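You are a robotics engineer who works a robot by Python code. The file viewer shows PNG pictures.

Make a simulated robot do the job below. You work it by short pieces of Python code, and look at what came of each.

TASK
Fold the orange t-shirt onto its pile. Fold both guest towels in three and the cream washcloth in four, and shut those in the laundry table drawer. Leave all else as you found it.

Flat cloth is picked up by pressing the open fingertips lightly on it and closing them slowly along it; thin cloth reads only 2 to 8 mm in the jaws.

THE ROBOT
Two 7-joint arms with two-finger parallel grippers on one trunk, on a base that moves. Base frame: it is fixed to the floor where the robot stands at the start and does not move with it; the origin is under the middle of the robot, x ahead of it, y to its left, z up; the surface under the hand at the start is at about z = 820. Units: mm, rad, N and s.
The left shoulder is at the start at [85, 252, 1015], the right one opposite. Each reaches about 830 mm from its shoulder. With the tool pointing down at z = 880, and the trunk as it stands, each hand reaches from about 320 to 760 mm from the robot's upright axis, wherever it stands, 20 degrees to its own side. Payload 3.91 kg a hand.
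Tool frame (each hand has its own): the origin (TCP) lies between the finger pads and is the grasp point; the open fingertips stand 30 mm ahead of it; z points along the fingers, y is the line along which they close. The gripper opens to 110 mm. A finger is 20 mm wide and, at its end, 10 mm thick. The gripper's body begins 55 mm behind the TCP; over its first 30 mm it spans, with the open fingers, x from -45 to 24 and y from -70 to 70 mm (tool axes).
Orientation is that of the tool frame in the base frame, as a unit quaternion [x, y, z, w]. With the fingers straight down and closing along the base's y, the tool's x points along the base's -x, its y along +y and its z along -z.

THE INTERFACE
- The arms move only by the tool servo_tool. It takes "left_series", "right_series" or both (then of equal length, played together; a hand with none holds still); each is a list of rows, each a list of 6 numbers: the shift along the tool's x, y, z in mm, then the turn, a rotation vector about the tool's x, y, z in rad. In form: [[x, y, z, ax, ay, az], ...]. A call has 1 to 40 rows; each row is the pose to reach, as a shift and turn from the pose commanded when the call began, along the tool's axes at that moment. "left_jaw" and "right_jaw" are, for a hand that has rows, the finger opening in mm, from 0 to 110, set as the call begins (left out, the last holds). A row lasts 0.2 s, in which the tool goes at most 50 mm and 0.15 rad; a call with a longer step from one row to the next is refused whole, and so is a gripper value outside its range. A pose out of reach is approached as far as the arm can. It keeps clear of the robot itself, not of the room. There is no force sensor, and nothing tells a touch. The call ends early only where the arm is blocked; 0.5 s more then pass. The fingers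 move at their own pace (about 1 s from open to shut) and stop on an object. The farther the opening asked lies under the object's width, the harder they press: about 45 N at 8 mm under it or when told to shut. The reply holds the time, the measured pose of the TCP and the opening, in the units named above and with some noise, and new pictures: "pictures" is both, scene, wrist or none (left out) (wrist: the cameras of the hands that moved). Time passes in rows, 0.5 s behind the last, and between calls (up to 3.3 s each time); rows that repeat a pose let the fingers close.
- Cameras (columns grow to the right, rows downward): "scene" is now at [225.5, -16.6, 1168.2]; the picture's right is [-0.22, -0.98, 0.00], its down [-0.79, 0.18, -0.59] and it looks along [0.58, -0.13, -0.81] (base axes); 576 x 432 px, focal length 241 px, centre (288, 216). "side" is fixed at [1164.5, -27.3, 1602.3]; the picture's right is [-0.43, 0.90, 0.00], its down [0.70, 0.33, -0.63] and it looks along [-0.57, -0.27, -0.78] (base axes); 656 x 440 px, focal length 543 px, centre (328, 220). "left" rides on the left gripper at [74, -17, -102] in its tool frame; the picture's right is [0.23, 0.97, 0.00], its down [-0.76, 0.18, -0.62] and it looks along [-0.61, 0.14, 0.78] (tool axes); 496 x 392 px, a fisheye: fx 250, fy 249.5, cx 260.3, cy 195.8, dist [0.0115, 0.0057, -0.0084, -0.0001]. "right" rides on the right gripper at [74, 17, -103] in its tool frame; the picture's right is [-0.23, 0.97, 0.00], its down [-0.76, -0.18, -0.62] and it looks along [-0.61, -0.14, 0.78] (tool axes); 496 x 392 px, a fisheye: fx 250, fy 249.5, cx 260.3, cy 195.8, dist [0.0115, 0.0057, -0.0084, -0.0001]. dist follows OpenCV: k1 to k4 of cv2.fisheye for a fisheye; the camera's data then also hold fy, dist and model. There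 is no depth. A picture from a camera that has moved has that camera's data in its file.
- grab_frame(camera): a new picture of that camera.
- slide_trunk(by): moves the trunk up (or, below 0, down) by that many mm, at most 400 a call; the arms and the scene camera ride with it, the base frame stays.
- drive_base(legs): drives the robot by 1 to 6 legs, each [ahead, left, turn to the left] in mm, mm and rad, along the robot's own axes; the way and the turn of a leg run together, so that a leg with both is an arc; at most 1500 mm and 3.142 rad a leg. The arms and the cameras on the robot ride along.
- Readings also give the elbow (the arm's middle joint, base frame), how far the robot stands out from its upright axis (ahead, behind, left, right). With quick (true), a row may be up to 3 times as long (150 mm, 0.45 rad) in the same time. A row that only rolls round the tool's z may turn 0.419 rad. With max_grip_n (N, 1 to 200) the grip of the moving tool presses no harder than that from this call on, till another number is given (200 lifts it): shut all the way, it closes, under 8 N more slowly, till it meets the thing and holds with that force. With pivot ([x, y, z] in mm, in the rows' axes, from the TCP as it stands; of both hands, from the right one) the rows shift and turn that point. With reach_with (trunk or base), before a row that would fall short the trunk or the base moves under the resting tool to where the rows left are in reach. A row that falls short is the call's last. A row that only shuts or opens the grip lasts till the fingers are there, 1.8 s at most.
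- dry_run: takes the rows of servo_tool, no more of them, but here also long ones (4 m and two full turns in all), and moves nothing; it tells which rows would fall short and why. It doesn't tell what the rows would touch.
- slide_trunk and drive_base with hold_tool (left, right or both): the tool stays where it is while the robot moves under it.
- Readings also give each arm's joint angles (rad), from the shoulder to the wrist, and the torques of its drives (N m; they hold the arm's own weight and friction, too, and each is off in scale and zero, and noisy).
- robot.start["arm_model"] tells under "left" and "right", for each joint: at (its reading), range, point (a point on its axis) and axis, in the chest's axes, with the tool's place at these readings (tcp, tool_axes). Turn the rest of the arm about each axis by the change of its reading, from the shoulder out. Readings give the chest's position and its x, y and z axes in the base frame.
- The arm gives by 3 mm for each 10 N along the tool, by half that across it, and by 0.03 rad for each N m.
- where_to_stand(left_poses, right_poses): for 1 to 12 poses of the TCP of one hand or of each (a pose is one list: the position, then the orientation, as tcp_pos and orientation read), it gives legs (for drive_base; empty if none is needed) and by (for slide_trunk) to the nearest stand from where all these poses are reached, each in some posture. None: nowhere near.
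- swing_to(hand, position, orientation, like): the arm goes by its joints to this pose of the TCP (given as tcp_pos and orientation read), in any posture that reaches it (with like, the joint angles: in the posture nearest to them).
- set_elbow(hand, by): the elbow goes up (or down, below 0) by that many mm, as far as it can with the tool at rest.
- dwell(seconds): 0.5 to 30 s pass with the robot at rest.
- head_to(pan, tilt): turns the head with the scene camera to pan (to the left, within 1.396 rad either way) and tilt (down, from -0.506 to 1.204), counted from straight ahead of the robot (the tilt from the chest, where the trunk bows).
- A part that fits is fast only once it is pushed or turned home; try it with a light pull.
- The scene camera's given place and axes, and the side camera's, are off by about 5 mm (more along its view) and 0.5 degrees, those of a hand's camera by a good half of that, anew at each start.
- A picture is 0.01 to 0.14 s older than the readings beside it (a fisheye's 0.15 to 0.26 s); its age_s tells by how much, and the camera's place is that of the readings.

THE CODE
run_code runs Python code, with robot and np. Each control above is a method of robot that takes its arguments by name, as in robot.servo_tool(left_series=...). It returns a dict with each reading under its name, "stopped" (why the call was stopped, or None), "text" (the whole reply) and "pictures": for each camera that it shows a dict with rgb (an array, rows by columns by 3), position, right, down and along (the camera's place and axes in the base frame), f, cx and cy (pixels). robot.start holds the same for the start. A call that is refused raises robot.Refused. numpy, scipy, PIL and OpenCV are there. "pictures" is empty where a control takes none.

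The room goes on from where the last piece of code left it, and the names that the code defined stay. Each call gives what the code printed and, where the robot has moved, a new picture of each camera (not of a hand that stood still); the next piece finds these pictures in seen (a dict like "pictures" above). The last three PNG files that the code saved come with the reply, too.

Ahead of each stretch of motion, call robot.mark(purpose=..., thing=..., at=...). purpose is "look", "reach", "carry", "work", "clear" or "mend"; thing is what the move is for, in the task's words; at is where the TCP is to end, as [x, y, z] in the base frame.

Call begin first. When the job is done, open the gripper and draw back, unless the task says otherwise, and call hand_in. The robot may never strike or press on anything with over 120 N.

Request:
begin()

```text
The code runs in /workdir/runs/start0.
time: 0.0
left_tcp_pos: [516.0, 92.4, 1014.7]
left_orientation: [0.0, 1.0, 0.001, 0.0]
left_width: 110.1
left_joint angles: [2.32, 0.365, -1.18, 1.557, 1.707, -2.011, 1.248]
left_joint torques: [9.8, 1.68, 6.08, -2.37, -0.06, -0.33, -0.07]
left_elbow: [398.8, 346.1, 1070.8]
right_tcp_pos: [506.2, -344.1, 980.8]
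right_orientation: [0.0, 1.0, 0.0, 0.001]
right_width: 109.9
right_joint angles: [2.227, 0.998, -1.159, 1.742, 1.679, -2.011, 0.773]
right_joint torques: [15.24, -0.28, 6.97, -0.57, -0.03, -0.03, -0.07]
right_elbow: [287.1, -518.5, 1032.0]
trunk travel left (down, up): [-275.0, 239.0]
robot x, y, heading: [3.1, -0.4, -0.002]
stands out: [564.0, 319.0, 420.0, 593.0]
chest position: [69.7, -0.1, 1026.6]
chest axes: [[0.82, 0.0, -0.5723], [0.0, 1.0, 0.0], [0.5723, 0.0, 0.82]]
head pan, tilt: [-0.222, 0.937]
at 0 s; pictures: scene, right, left, side
```

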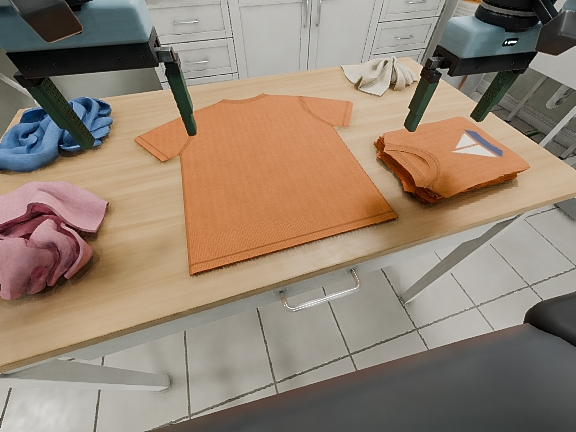

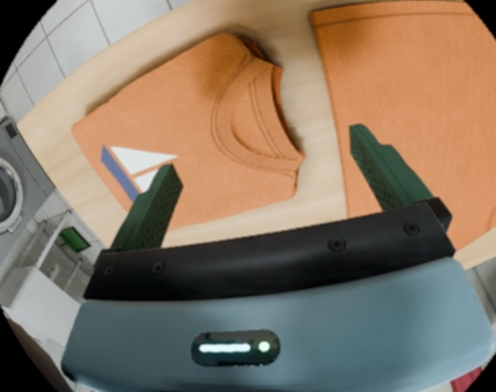

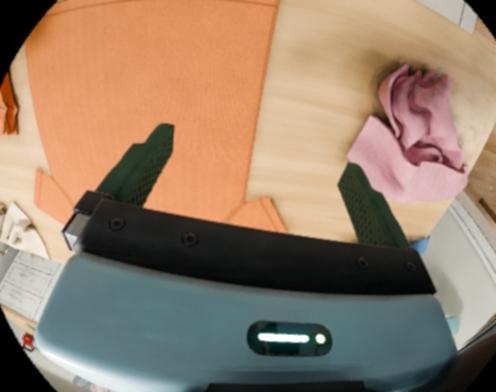

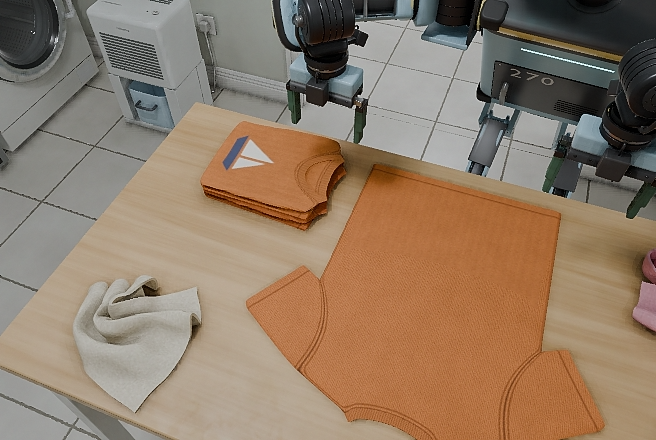

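```python
import numpy as np, cv2, json
from PIL import Image
s=robot.start
print(s.keys())
for k,v in s.items():
    if k not in('pictures','text'): print(k, v)
for k,v in s['pictures'].items():
    print(k,{a:b for a,b in v.items() if a!='rgb'}, v['rgb'].shape)
def up(p,name,sc=2.5,crop=None):
    im=p['rgb'] if isinstance(p,dict) else p
    if crop: im=im[crop[1]:crop[3],crop[0]:crop[2]]
    im=cv2.resize(im,None,fx=sc,fy=sc,interpolation=cv2.INTER_CUBIC)
    Image.fromarray(im).save(name)
up(s['pictures']['scene'],'a.png')
up(s['pictures']['side'],'b.png',2.2)
```

```text
dict_keys(['stopped', 'text', 'time', 'left_tcp_pos', 'left_orientation', 'left_width', 'left_joint angles', 'left_joint torques', 'left_elbow', 'right_tcp_pos', 'right_orientation', 'right_width', 'right_joint angles', 'right_joint torques', 'right_elbow', 'trunk travel left (down, up)', 'robot x, y, heading', 'stands out', 'chest position', 'chest axes', 'head pan, tilt', 'pictures', 'arm_model'])
stopped None
time 0.0
left_tcp_pos [516.0, 92.4, 1014.7]
left_orientation [0.0, 1.0, 0.001, 0.0]
left_width 110.1
left_joint angles [2.32, 0.365, -1.18, 1.557, 1.707, -2.011, 1.248]
left_joint torques [9.8, 1.68, 6.08, -2.37, -0.06, -0.33, -0.07]
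left_elbow [398.8, 346.1, 1070.8]
right_tcp_pos [506.2, -344.1, 980.8]
right_orientation [0.0, 1.0, 0.0, 0.001]
right_width 109.9
right_joint angles [2.227, 0.998, -1.159, 1.742, 1.679, -2.011, 0.773]
right_joint torques [15.24, -0.28, 6.97, -0.57, -0.03, -0.03, -0.07]
right_elbow [287.1, -518.5, 1032.0]
trunk travel left (down, up) [-275.0, 239.0]
robot x, y, heading [3.1, -0.4, -0.002]
stands out [564.0, 319.0, 420.0, 593.0]
chest position [69.7, -0.1, 1026.6]
chest axes [[0.82, 0.0, -0.5723], [0.0, 1.0, 0.0], [0.5723, 0.0, 0.82]]
head pan, tilt [-0.222, 0.937]
arm_model {'left': {'at': [2.31884, 0.36495, -1.17949, 1.55631, 1.70728, -2.0101, 1.24808], 'range': [[-1.15192, 2.96706], [-0.40143, 2.56563], [-2.56563, 2.56563], [0.03491, 2.51327], [-2.86234, 2.86234], [-2.00713, 2.00713], [-3.00197, 3.00197]], 'point': [[20.0, 182.0, 0.0], [20.0, 252.0, 0.0], [88.4, 287.6, 63.4], [247.4, 344.9, 226.6], [267.2, 271.6, 295.9], [265.6, 92.3, 403.1], [297.0, 92.3, 358.0]], 'axis': [[0.0, -1.0, 0.0], [-0.6802, 0.0, 0.733], [-0.6847, -0.3569, -0.6354], [0.7286, -0.3563, -0.585], [0.0076, 0.8583, -0.5131], [-0.7777, -0.3175, -0.5426], [-0.5722, -0.0001, 0.8201]], 'slides': [False, False, False, False, False, False, False], 'tcp': [374.3, 92.3, 247.2], 'tool_axes': [[-0.8201, -0.0003, -0.5722], [-0.0003, 1.0, -0.0001], [0.5722, 0.0001, -0.8201]]}, 'right': {'at': [2.22739, 0.9985, -1.15872, 1.74201, 1.67936, -2.0101, 0.77248], 'range': [[-1.15192, 2.96706], [-0.40143, 2.56563], [-2.56563, 2.56563], [0.03491, 2.51327], [-2.86234, 2.86234], [-2.00713, 2.00713], [-3.00197, 3.00197]], 'point': [[20.0, -182.0, 0.0], [20.0, -252.0, 0.0], [62.8, -335.9, 33.0], [173.7, -516.9, 133.6], [216.5, -477.1, 218.2], [276.5, -345.0, 368.5], [308.0, -345.0, 323.5]], 'axis': [[0.0, -1.0, 0.0], [0.6105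, 0.0, -0.792], [0.4289, -0.8407, 0.3306], [-0.826, -0.2169, 0.5202], [0.2872, 0.6322, 0.7196], [0.5716, -0.7159, 0.4008], [0.5735, -0.0007, -0.8192]], 'slides': [False, False, False, False, False, False, False], 'tcp': [385.5, -345.1, 212.9], 'tool_axes': [[-0.8192, -0.0003, -0.5735], [0.0002, 1.0, -0.0007], [0.5735, -0.0007, -0.8192]]}}
scene {'position': array([ 225.5,  -16.6, 1168.2]), 'right': array([-0.2206, -0.9754,  0.    ]), 'down': array([-0.7865,  0.1778, -0.5915]), 'along': array([ 0.5769, -0.1305, -0.8063]), 'f': 240.9, 'cx': 288.0, 'cy': 216.0, 'age_s': 0.014} (432, 576, 3)
right {'position': array([ 432.4, -328.5, 1083.4]), 'right': array([2.272e-01, 9.738e-01, 4.000e-04]), 'down': array([ 0.7609, -0.1778,  0.624 ]), 'along': array([ 0.6077, -0.1415, -0.7815]), 'f': 250.0, 'cx': 260.3, 'cy': 195.8, 'fy': 249.5, 'dist': array([ 0.0115,  0.0057, -0.0084, -0.0001]), 'model': 'fisheye', 'age_s': 0.242} (392, 496, 3)
left {'position': array([ 443.6,   75. , 1118.7]), 'right': array([-2.277e-01,  9.737e-01,  6.000e-04]), 'down': array([0.761 , 0.1776, 0.6239]), 'along': array([ 0.6073,  0.1425, -0.7815]), 'f': 250.0, 'cx': 260.3, 'cy': 195.8, 'fy': 249.5, 'dist': array([ 0.0115,  0.0057, -0.0084, -0.0001]), 'model': 'fisheye', 'age_s': 0.173} (392, 496, 3)
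side {'position': array([1164.5,  -27.3, 1602.3]), 'right': array([-0.4272,  0.9041,  0.    ]), 'down': array([ 0.7046,  0.333 , -0.6266]), 'along': array([-0.5666, -0.2677, -0.7793]), 'f': 542.6, 'cx': 328.0, 'cy': 220.0, 'age_s': 0.047} (440, 656, 3)
at 0 s; pictures: a.png, b.png
```

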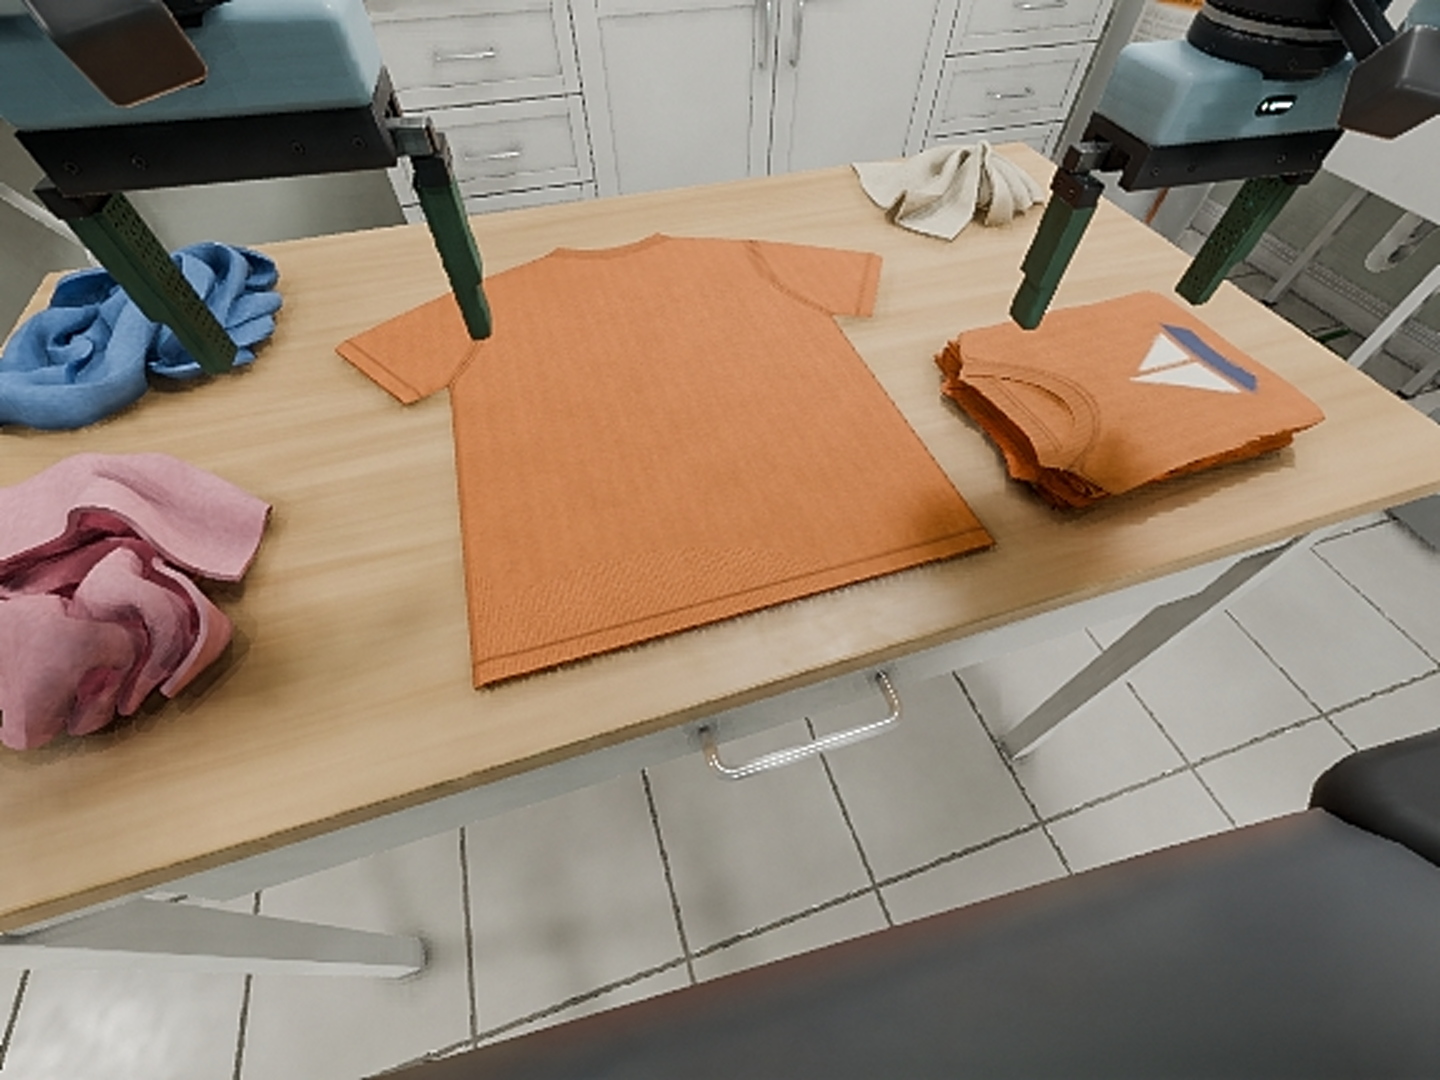

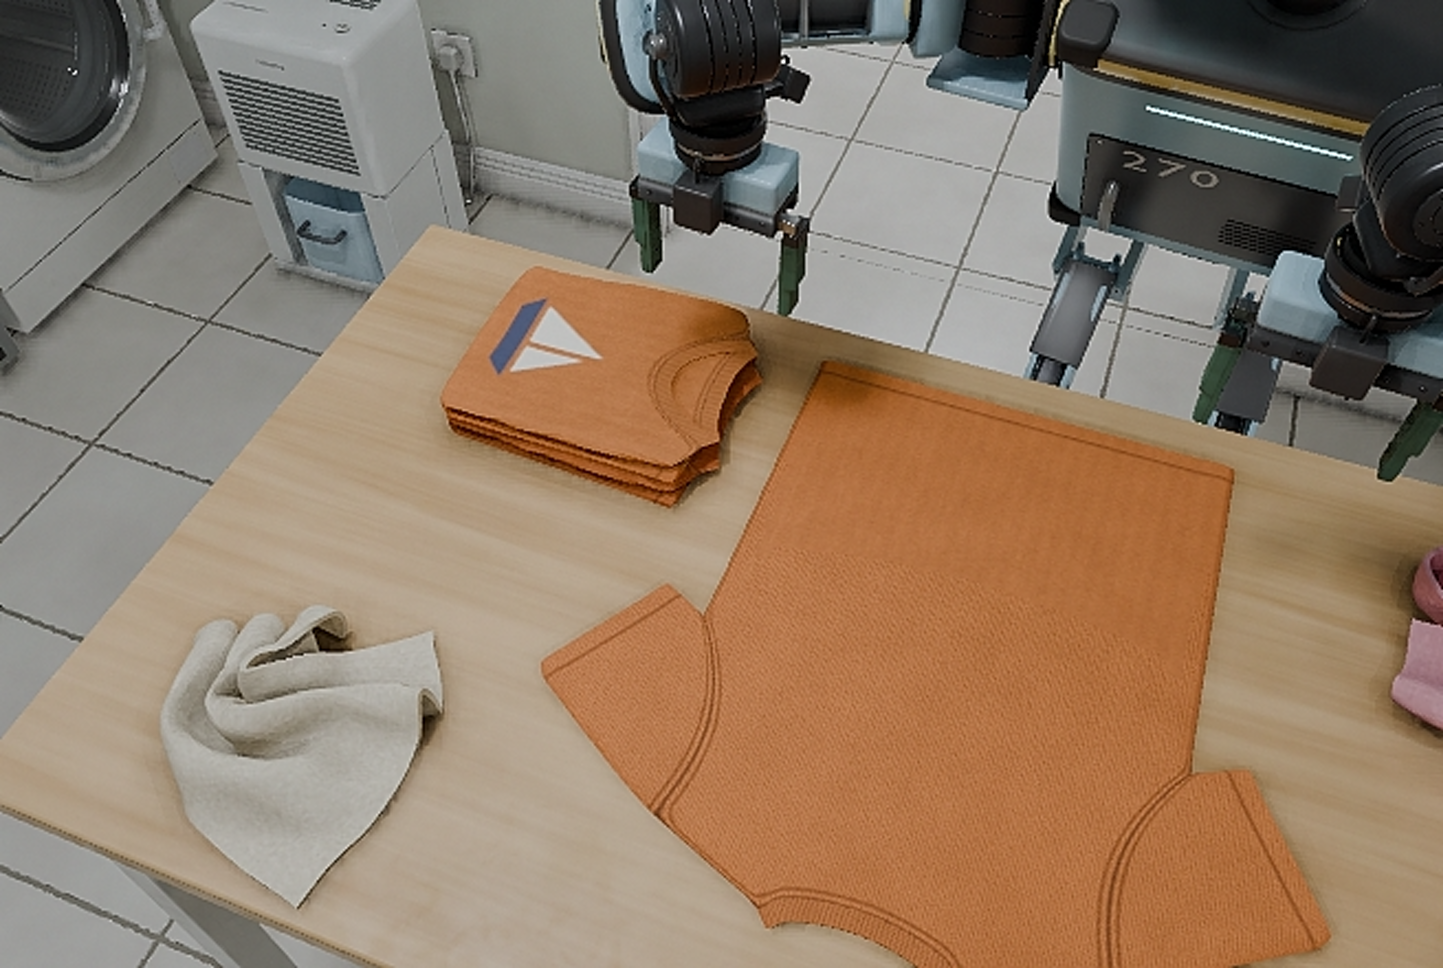

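```python
from scipy.spatial.transform import Rotation as Rot
def ray(p,u,v):
    u=np.asarray(u,float);v=np.asarray(v,float)
    x=(u-p['cx'])/p['f']; y=(v-p['cy'])/p.get('fy',p['f'])
    if p.get('model')=='fisheye':
        td=np.hypot(x,y); th=td.copy(); k=p['dist']
        for _ in range(12):
            th=td/(1+k[0]*th**2+k[1]*th**4+k[2]*th**6+k[3]*th**8)
        sc=np.where(td>1e-9,np.sin(th)/np.maximum(td,1e-9),1)
        d=(x*sc)[...,None]*p['right']+(y*sc)[...,None]*p['down']+np.cos(th)[...,None]*p['along']
    else:
        d=x[...,None]*p['right']+y[...,None]*p['down']+p['along']
    return d/np.linalg.norm(d,axis=-1,keepdims=True)
def hit(p,u,v,z=820):
    d=ray(p,u,v); t=(z-p['position'][2])/d[...,2]
    return p['position']+d*t[...,None]
def proj(p,P):
    Q=np.asarray(P,float)-p['position']
    x=Q@p['right'];y=Q@p['down'];z=Q@p['along']
    if p.get('model')=='fisheye':
        r=np.hypot(x,y); th=np.arctan2(r,z);k=p['dist']
        td=th*(1+k[0]*th**2+k[1]*th**4+k[2]*th**6+k[3]*th**8)
        sc=td/np.maximum(r,1e-9)
        u=p['cx']+p['f']*x*sc; v=p['cy']+p['fy']*y*sc
        bad=th>1.35
    else:
        zz=np.maximum(z,1e-6)
        u=p['cx']+p['f']*x/zz; v=p['cy']+p['f']*y/zz; bad=z<=1
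    u=np.where(bad,-1e4,u); v=np.where(bad,-1e4,v)
    return np.stack([u,v],-1)
def tri(obs):
    A=np.zeros((3,3));b=np.zeros(3)
    ds=[]
    for p,u,v in obs:
        d=ray(p,u,v);M=np.eye(3)-np.outer(d,d);A+=M;b+=M@p['position'];ds.append((M,p['position']))
    X=np.linalg.solve(A,b)
    return X.round(1),[round(float(np.linalg.norm(M@(X-c))),1) for M,c in ds]
def ortho(p,name=None,xr=(300,1050),yr=(-750,750),z=820,sc=1.0,step=50,grid=True,marks=()):
    # picture: up = +x, left = +y
    xs=np.arange(xr[1],xr[0],-1/sc); ys=np.arange(yr[1],yr[0],-1/sc)
    X,Y=np.meshgrid(xs,ys,indexing='ij')
    uv=proj(p,np.stack([X,Y,np.full_like(X,z)],-1)).astype(np.float32)
    im=cv2.remap(p['rgb'],uv[...,0],uv[...,1],cv2.INTER_CUBIC)
    im=np.ascontiguousarray(im)
    if grid:
        ov=im.copy()
        for x in range(int(np.ceil(xr[0]/step)*step),int(xr[1])+1,step):
            r=int(round((xr[1]-x)*sc)); cv2.line(ov,(0,r),(im.shape[1],r),(0,0,0),1)
        for y in range(int(np.ceil(yr[0]/step)*step),int(yr[1])+1,step):
            c=int(round((yr[1]-y)*sc)); cv2.line(ov,(c,0),(c,im.shape[0]),(0,0,0),1)
        im=cv2.addWeighted(im,0.75,ov,0.25,0)
        for x in range(int(np.ceil(xr[0]/step)*step),int(xr[1])+1,step):
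            r=int(round((xr[1]-x)*sc)); cv2.putText(im,str(x),(2,r-2),0,0.42,(0,0,255),1,cv2.LINE_AA)
        for y in range(int(np.ceil(yr[0]/step)*step),int(yr[1])+1,step):
            c=int(round((yr[1]-y)*sc)); cv2.putText(im,str(y),(c+2,12),0,0.42,(0,0,255),1,cv2.LINE_AA)
    for m in marks:
        cv2.drawMarker(im,(int(round((yr[1]-m[1])*sc)),int(round((xr[1]-m[0])*sc))),(0,255,0),cv2.MARKER_CROSS,12,1)
    if name: Image.fromarray(im).save(name)
    return im
P0=s['pictures']
ortho(P0['scene'],'a.png');ortho(P0['side'],'b.png')
sc_,sd_=P0['scene'],P0['side']
for n,a,b in [('hemR',(996,544),(823,361)),('hemL',(476,688),(1234,469)),('pitR',(834,317),(706,614)),('pitL',(450,388),(1191,773)),('cuffR in',(873,317),(670,584)),('cuffR out',(882,256),(541,666)),('cuffL in',(408,405),(1251,771)),('cuffL out',(335,349),(1331,945)),('neckR',(658,234),(768,927)),('wash tip',(852,163),(298,907)),('pile c',(1325,417),(533,267)),('pile c2',(1152,292),(441,403)),('sail top',(1131,379),(602,358)),('table farR',(1022,143),(0,800))]:
    A=((a[0]+.5)/2.5-.5,(a[1]+.5)/2.5-.5);B=((b[0]+.5)/2.2-.5,(b[1]+.5)/2.2-.5)
    print(n,tri([(sc_,*A),(sd_,*B)]),hit(sc_,*A).round(),hit(sd_,*B).round())
```

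```text
hemR (array([ 428.4, -269.5,  820.5]), [4.9, 4.9]) [ 428. -264.  820.] [ 425. -275.  820.]
hemL (array([397.2,  92.3, 823.8]), [3.0, 3.0]) [399.  97. 820.] [395.  90. 820.]
pitR (array([ 718.8, -247.8,  819.7]), [4.7, 4.7]) [ 717. -242.  820.] [ 717. -252.  820.]
pitL (array([689.2, 118.2, 820. ]), [4.4, 4.4]) [690. 123. 820.] [690. 114. 820.]
cuffR in (array([ 707.6, -284.3,  822. ]), [5.1, 5.1]) [ 708. -280.  820.] [ 704. -290.  820.]
cuffR out (array([ 814.5, -337.4,  821.5]), [6.0, 6.0]) [ 814. -331.  820.] [ 811. -344.  820.]
cuffL in (array([671.4, 153.5, 822.3]), [2.3, 2.3]) [675. 157. 820.] [671. 152. 820.]
cuffL out (array([769.7, 224.4, 819.7]), [4.9, 4.9]) [771. 230. 820.] [772. 219. 820.]
neckR (array([ 916.2, -105.5,  820.2]), [6.5, 6.5]) [915. -99. 820.] [ 916. -112.  820.]
wash tip (array([1038. , -385.1,  824.9]), [7.5, 7.5]) [1043. -380.  820.] [1035. -396.  820.]
pile c (array([ 464.1, -552.2,  853.9]), [5.3, 5.3]) [ 488. -599.  820.] [ 427. -582.  820.]
pile c2 (array([ 646. , -532.9,  853.1]), [5.8, 5.8]) [ 686. -576.  820.] [ 618. -562.  820.]
sail top (array([ 539. , -436.5,  851.8]), [5.3, 5.3]) [ 569. -470.  820.] [ 508. -460.  820.]
table farR (array([1061.5, -637.4,  814.2]), [3.3, 3.3]) [1051. -633.  820.] [1064. -629.  820.]
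at 0 s; pictures: a.png, b.png
```

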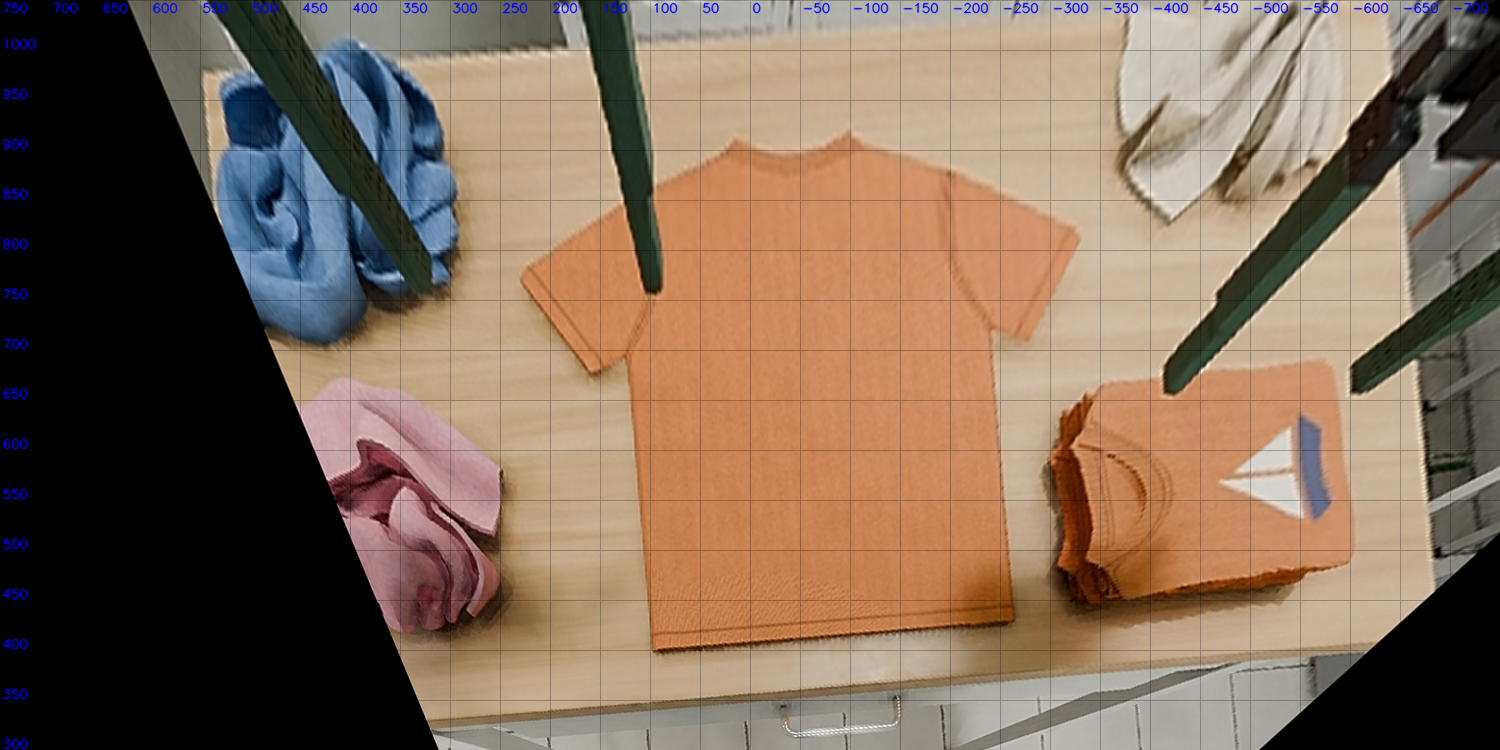

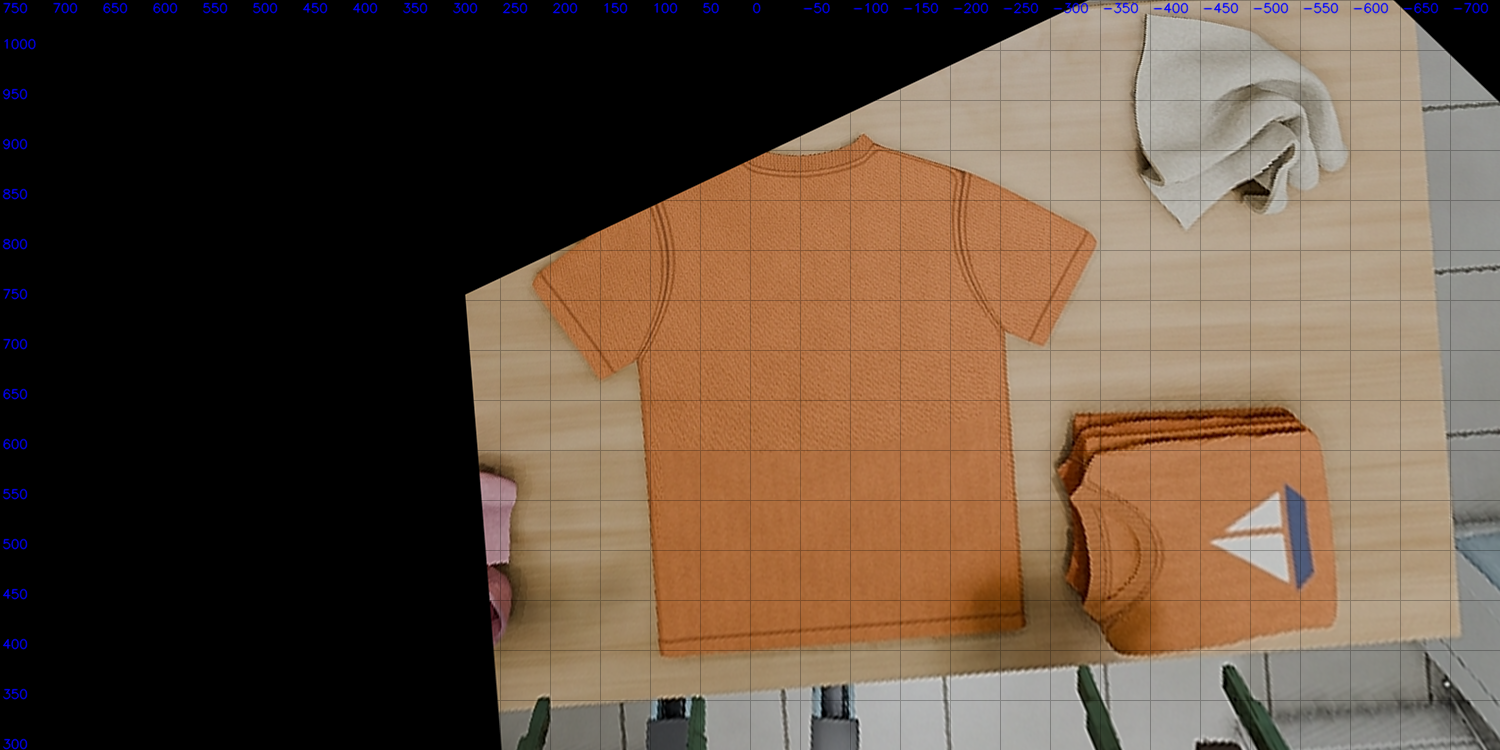

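```python
a=[ortho(P0[k],None,xr=(400,700),yr=(-620,-230),z=853,sc=1.8) for k in ('scene','side','right')]
b=ortho(P0['right'],None,xr=(400,700),yr=(-620,-230),z=821,sc=1.8)
Image.fromarray(np.vstack([np.hstack(a[:2]),np.hstack([a[2],b])])).save('a.png')
ortho(P0['left'],'b.png',xr=(300,900),yr=(-400,650),sc=1.4)
up(P0['side'],'c.png',7,crop=(185,105,365,245))
```

```text
at 0 s; pictures: a.png, b.png, c.png
```

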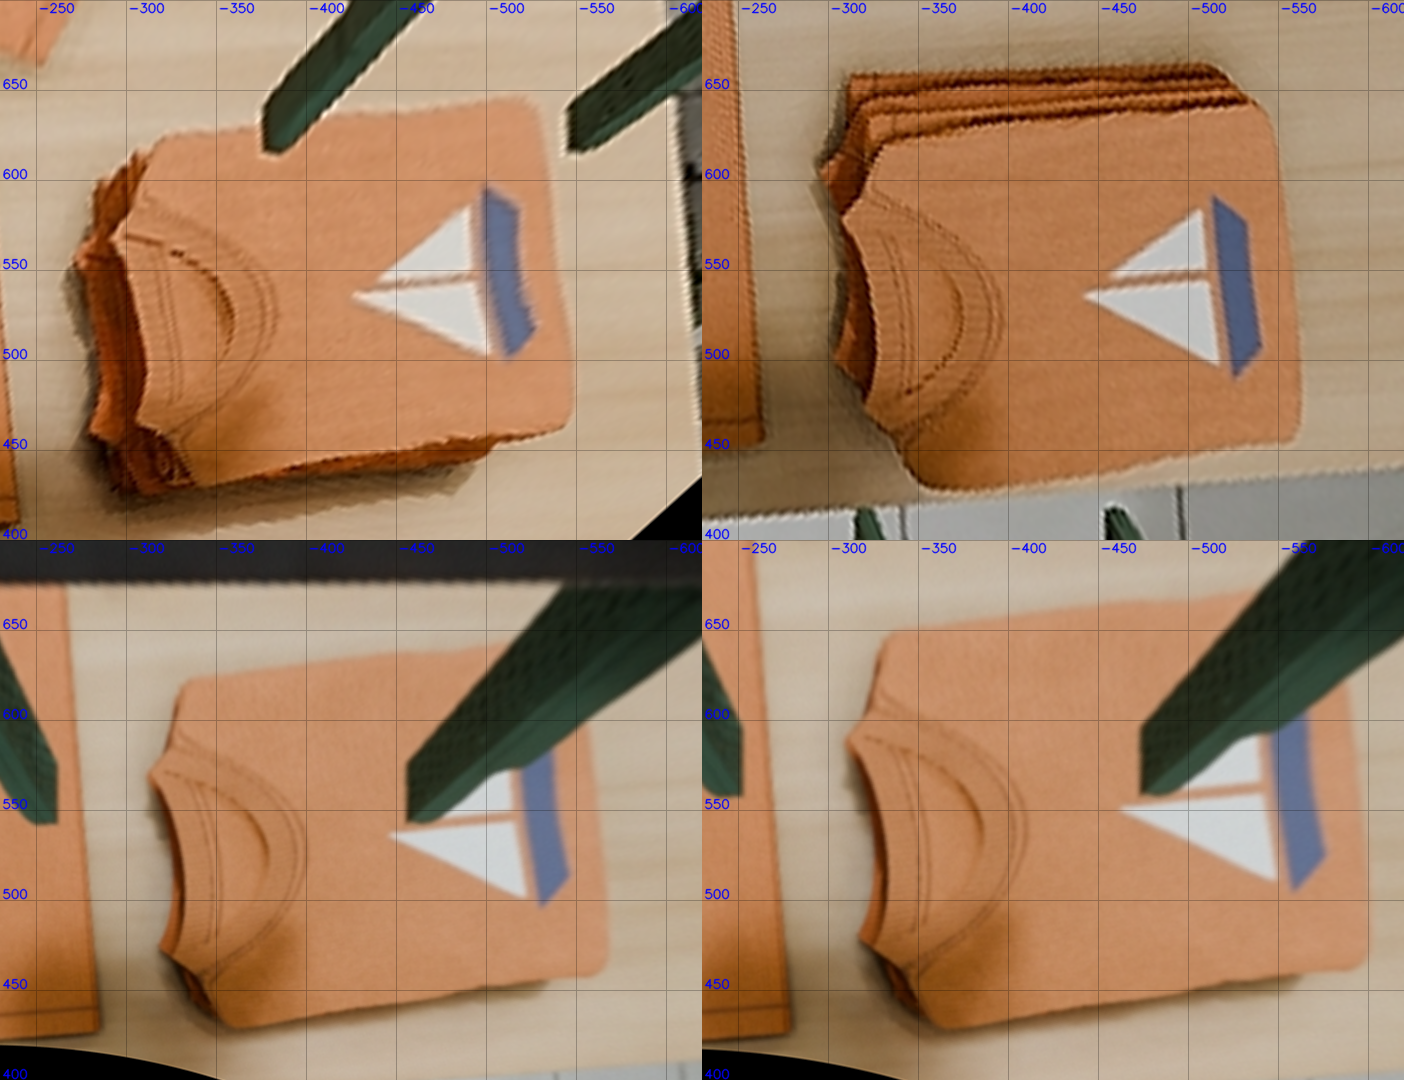

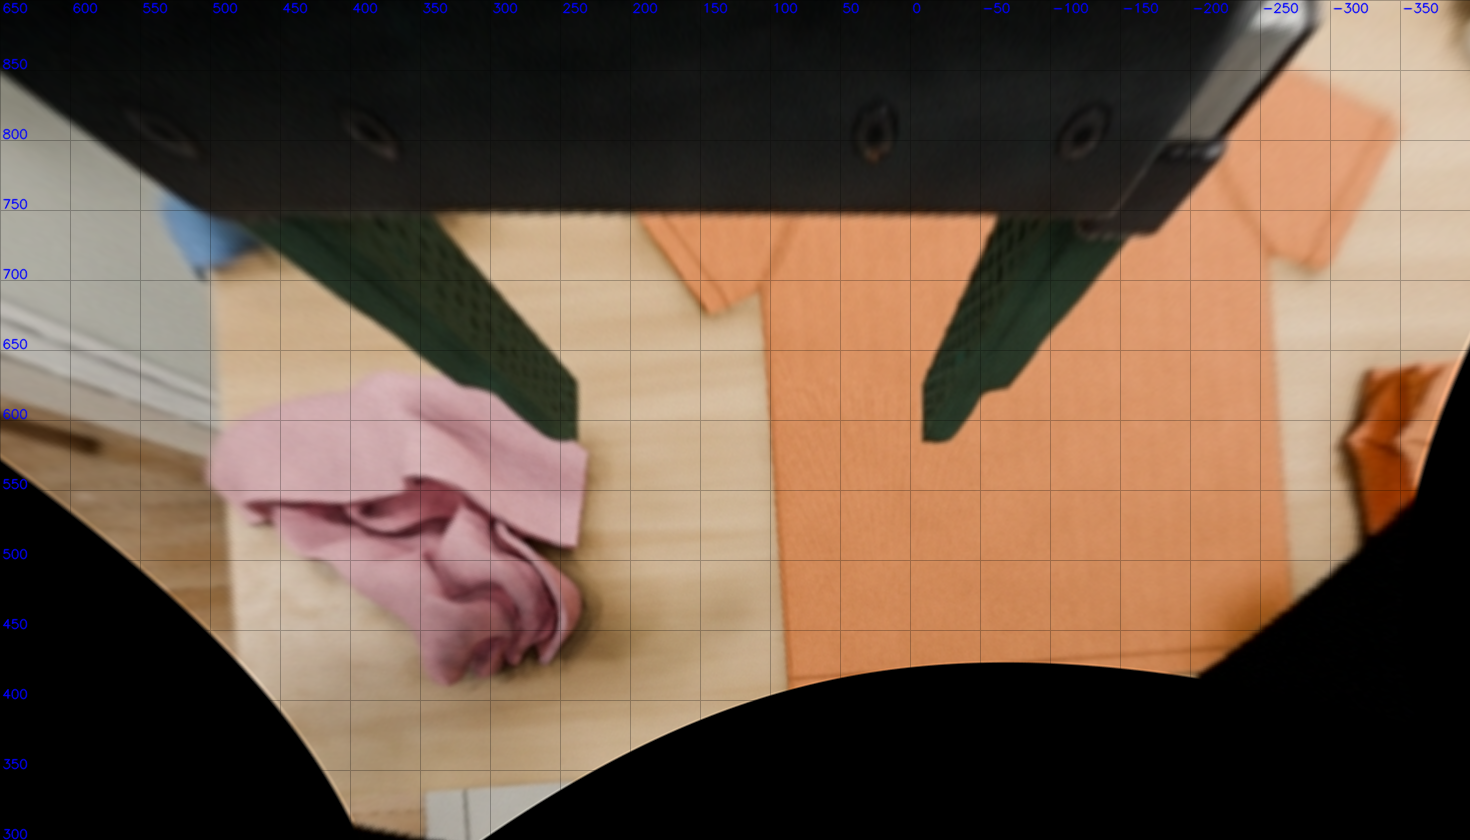

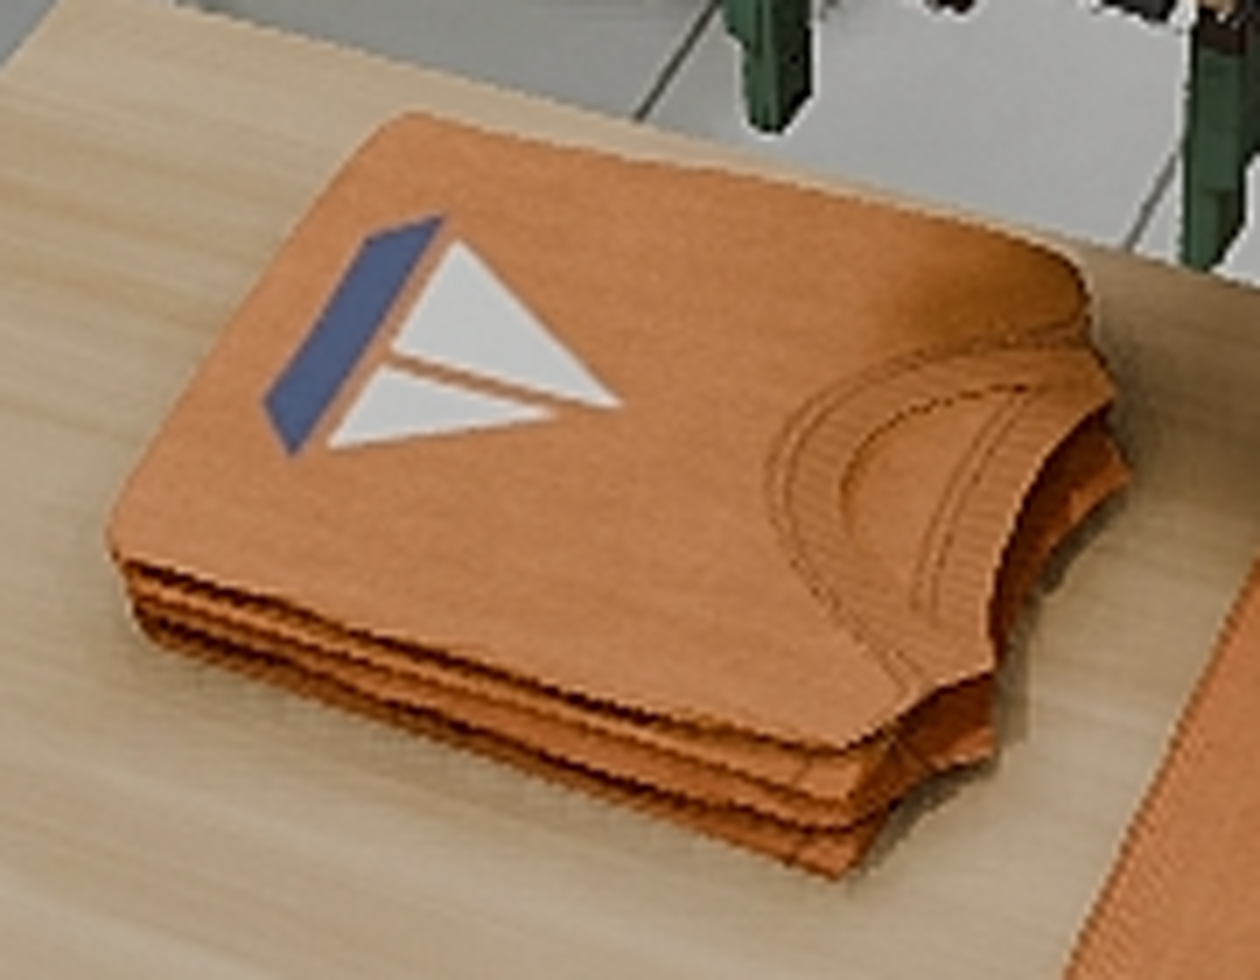

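```python
def tipbox(r,h):
    p=np.array(r[h+'_tcp_pos']);R=Rot.from_quat(r[h+'_orientation']).as_matrix();w=r[h+'_width']/2
    out=[]
    for sg in(-1,1):
        out.append(np.array([p+R@np.array([x,sg*(w+t),30]) for x,t in((-10,0),(10,0),(10,10),(-10,10))]))
    return out
tiles=[]
for cam,hs in(('scene',('left','right')),('side',('left','right')),('left',('left',)),('right',('right',))):
    for h in hs:
        for B in tipbox(s,h):
            uv=proj(P0[cam],B);c=uv.mean(0).round().astype(int)
            pad=cv2.copyMakeBorder(P0[cam]['rgb'],30,30,30,30,0)
            t=cv2.resize(pad[c[1]+30-20:c[1]+30+20,c[0]+30-20:c[0]+30+20],None,fx=9,fy=9,interpolation=cv2.INTER_CUBIC)
            q=((uv-(c-20)+.5)*9-.5).round().astype(np.int32)
            cv2.polylines(t,[q],True,(255,0,0),1)
            cv2.putText(t,f'{cam} {h} {c}',(3,14),0,.5,(255,255,0),1)
            tiles.append(t)
Image.fromarray(np.vstack([np.hstack(tiles[i:i+4]) for i in(0,4,8)])).save('a.png')
```

```text
at 0 s; pictures: a.png
```

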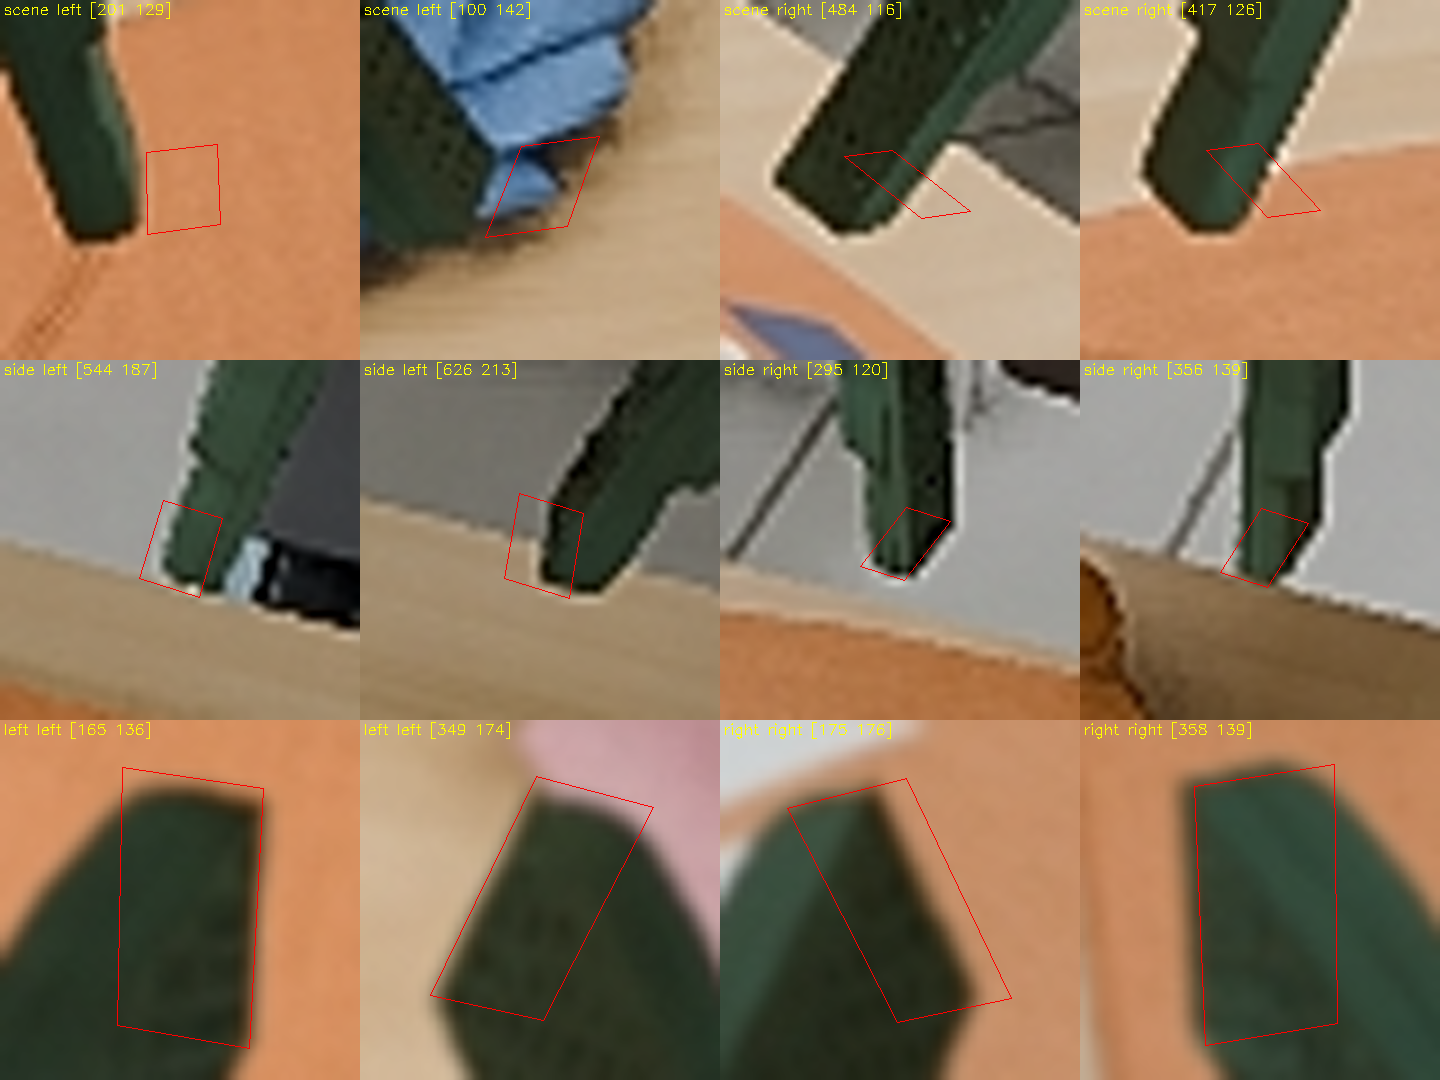

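```python
from scipy.optimize import least_squares
cams=['scene','side','left','right']
def corr(p,c):
    R=np.stack([p['right'],p['down'],p['along']],1)
    q=dict(p); q['position']=np.array(p['position'])+R@c[:3]
    R2=R@Rot.from_rotvec(c[3:]).as_matrix()
    q['right'],q['down'],q['along']=R2.T
    return q
fix=[]
off={('scene','left'):[(-8.8,1.0),(-10,1.2)],('scene','right'):[(-8.4,2.2),(-8.1,2.1)],('side','left'):[(2.2,-.1),(3.4,-.2)],('side','right'):[(.8,-.1),(1.9,-.1)],('left','left'):[(.1,.9),(.8,1.2)],('right','right'):[(-3.3,.55),(-1.3,-1.)]}
for (cam,h),o in off.items():
    for B,d in zip(tipbox(s,h),o):
        X=B.mean(0); fix.append((cam,X,proj(P0[cam],X)+np.array(d)))
feats={}
for n,a,b in [('hemR',(996,544),(823,361)),('hemL',(476,688),(1234,469)),('pitR',(834,317),(706,614)),('pitL',(450,388),(1191,773)),('cuffRin',(873,317),(670,584)),('cuffRout',(882,256),(541,666)),('cuffLin',(408,405),(1251,771)),('cuffLout',(335,349),(1331,945)),('neckR',(658,234),(768,927)),('sail',(1131,379),(602,358))]:
    feats[n]={'scene':(np.array(a)+.5)/2.5-.5,'side':(np.array(b)+.5)/2.2-.5}
feats['hemR']['right']=proj(P0['right'],[426,-278.9,821])
feats['sail']['right']=proj(P0['right'],[700-(836-540)/1.8,-230-388/1.8,853])
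for n,X in(('pitL',(692,105.7)),('cuffLin',(675.7,141.4)),('cuffRin',(706,-296)),('cuffRout',(809,-349))):
    feats[n]['left']=proj(P0['left'],[*X,820])
names=list(feats)
def res(v):
    C={c:corr(P0[c],v[6*i:6*i+6]) for i,c in enumerate(cams)};r=[]
    for i,c in enumerate(cams):
        k=1 if i<2 else .6
        r+=list(v[6*i:6*i+3]/(5*k))+list(v[6*i+3:6*i+6]/(.009*k))
    for c,X,uv in fix: r+=list((proj(C[c],X)-uv)/.8)
    zt=v[24]
    for j,n in enumerate(names):
        X=v[25+3*j:28+3*j]
        for c,uv in feats[n].items(): r+=list((proj(C[c],X)-uv)/.8)
        if n!='sail': r.append((X[2]-zt)/.7)
    r.append((zt-822)/4)
    return np.array(r)
v0=np.r_[np.zeros(24),822,np.concatenate([tri([(P0[c],*uv) for c,uv in feats[n].items()])[0] for n in names])]
sol=least_squares(res,v0);v=sol.x
CC={c:v[6*i:6*i+6] for i,c in enumerate(cams)}
print({c:x.round(4) for c,x in CC.items()},v[24],sol.cost)
FE={n:v[25+3*j:28+3*j] for j,n in enumerate(names)}
for n in names: print(n,FE[n].round(1))
def cp(pics,c): return corr(pics[c],CC[c])
ortho(cp(P0,'scene'),'a.png',z=821);ortho(cp(P0,'side'),'b.png',z=821)
```

```text
{'scene': array([ 6.9708e+00, -1.6755e+00,  3.1940e-01,  1.5000e-03,  1.0700e-02,
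        2.0000e-03]), 'side': array([ 6.621e-01, -3.169e-01,  4.794e+00,  5.000e-04, -3.600e-03,
        2.400e-03]), 'left': array([-0.794 , -1.0626,  0.0839, -0.0026,  0.0049, -0.0035]), 'right': array([ 1.5130e+00, -1.0920e-01,  1.7312e+00,  1.0000e-04,  3.0000e-04,
        2.5000e-03])} 821.1026052678225 13.150270146303555
hemR [ 427.5 -277.3  821. ]
hemL [399.   84.9 821.2]
pitR [ 717.3 -255.9  821. ]
pitL [691.1 108.1 820.9]
cuffRin [ 705.8 -292.8  821.4]
cuffRout [ 811.3 -346.6  821.1]
cuffLin [673.8 143.9 821.3]
cuffLout [771.9 213.8 820.9]
neckR [ 915.  -115.4  821.1]
sail [ 536.1 -443.5  853.1]
at 0 s; pictures: a.png, b.png
```

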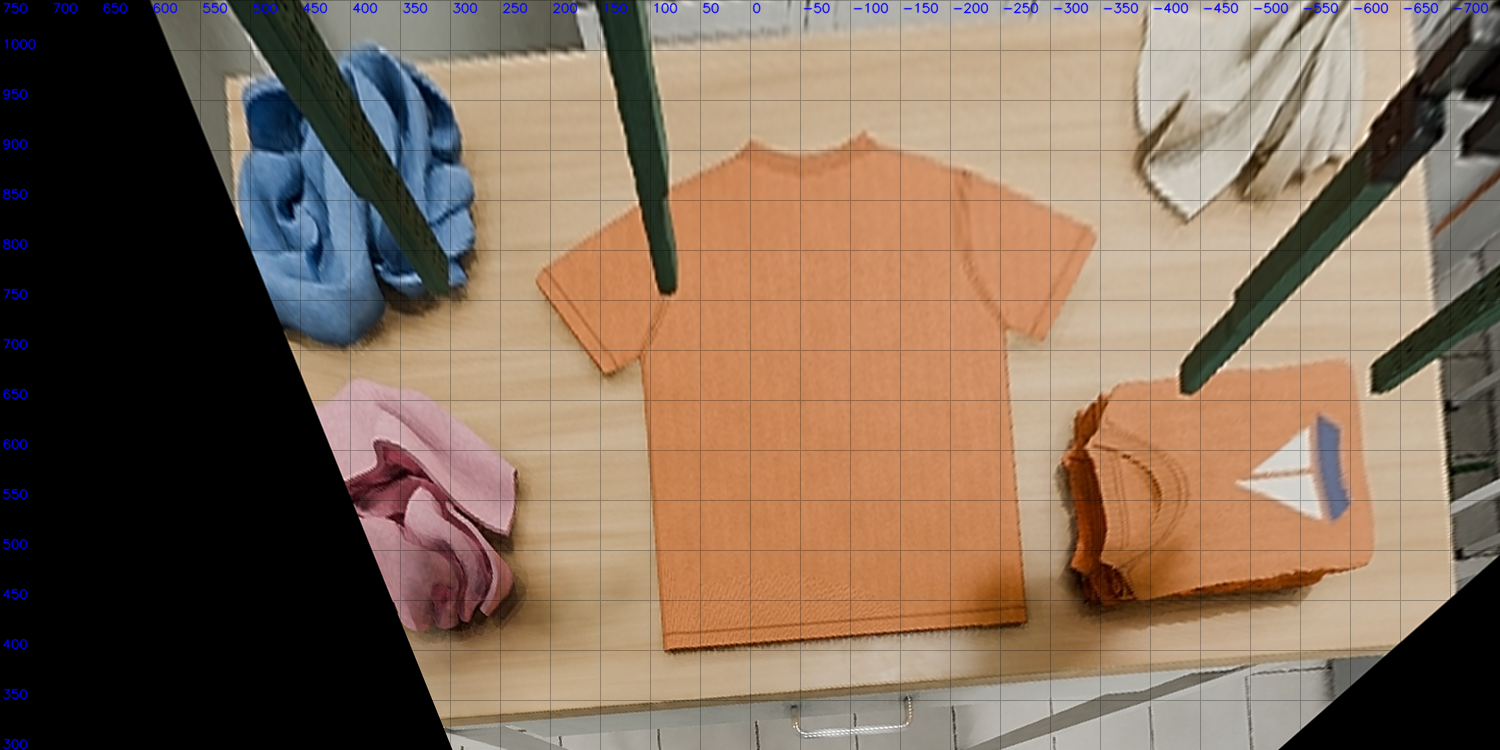

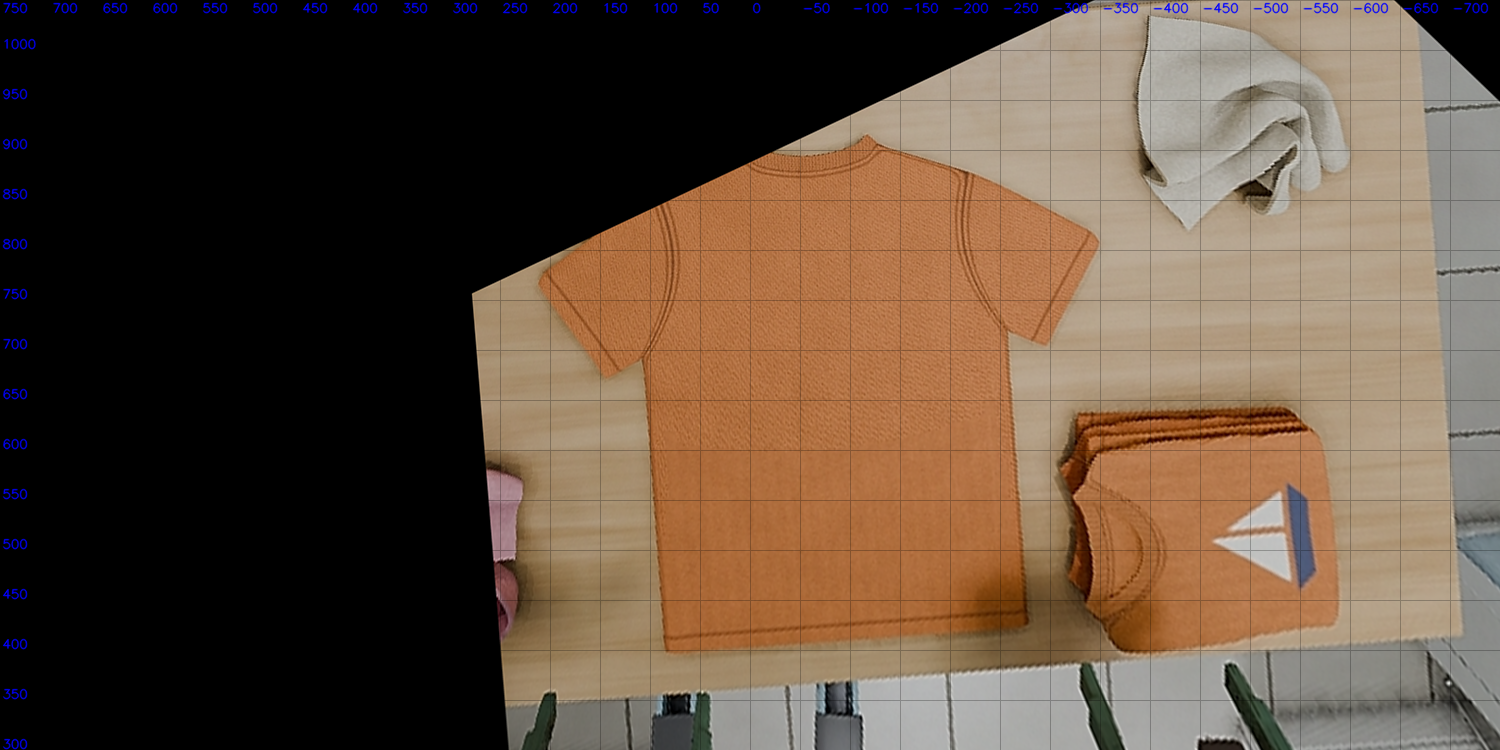

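```python
from scipy.spatial.transform import Slerp
D=np.deg2rad
R0=Rot.from_quat([0,1,0,0])
def ori(yaw=0,fwd=0,left=0,head=0):
    """fingers down, turned by yaw(deg) about z (0: closing along y, camera toward the robot); then fingers leaned toward +x (fwd) and +y (left) of a frame at heading head"""
    return Rot.from_rotvec([0,0,D(head)])*Rot.from_rotvec([D(left),-D(fwd),0])*Rot.from_rotvec([0,0,D(yaw)])*R0
def tip(p,R): return (np.array(p,float)-R.apply([0,0,30]),R)
def pl(pr): return list(np.round(pr[0],1))+list(pr[1].as_quat())
SH=4.5; su=np.array([np.cos(D(SH)),np.sin(D(SH)),0]); sw=np.array([-su[1],su[0],0]); so=np.array([413.2,-96.2,0])
def S(u,w,z): return so+u*su+w*sw+np.array([0,0,z])
def fl(x): return [float(a) for a in x]
def wts(L=None,Rr=None):
    kw={}
    if L: kw['left_poses']=[fl(pl(p)) for p in L]
    if Rr: kw['right_poses']=[fl(pl(p)) for p in Rr]
    r=robot.where_to_stand(**kw); return r
r=wts([tip(S(20,-165,820),ori(head=SH)),tip(S(20,-25,825),ori(left=-30,head=SH))],[tip(S(360,-255,820),ori(head=SH)),tip(S(360,65,825),ori(left=-30,head=SH))]);print(r)
r=wts([tip(S(360,255,820),ori(head=SH)),tip(S(360,-65,825),ori(left=30,head=SH))],[tip(S(20,165,820),ori(head=SH)),tip(S(20,25,825),ori(left=30,head=SH))]);print(r)
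r=wts([tip(S(470,70,820),ori(-90,head=SH))],[tip(S(470,-70,820),ori(90,head=SH))]);print(r)
up(P0['side'],'a.png',5,crop=(380,0,656,230))
```

```text
{'stopped': None, 'text': 'legs: None\nby: None', 'legs': None, 'by': None, 'pictures': {}}
{'stopped': None, 'text': 'legs: None\nby: None', 'legs': None, 'by': None, 'pictures': {}}
{'stopped': None, 'text': 'legs: [[300.0, -75.0, 0.0]]\nby: 100.0', 'legs': [[300.0, -75.0, 0.0]], 'by': 100.0, 'pictures': {}}
at 0 s; pictures: scene, side, a.png
```

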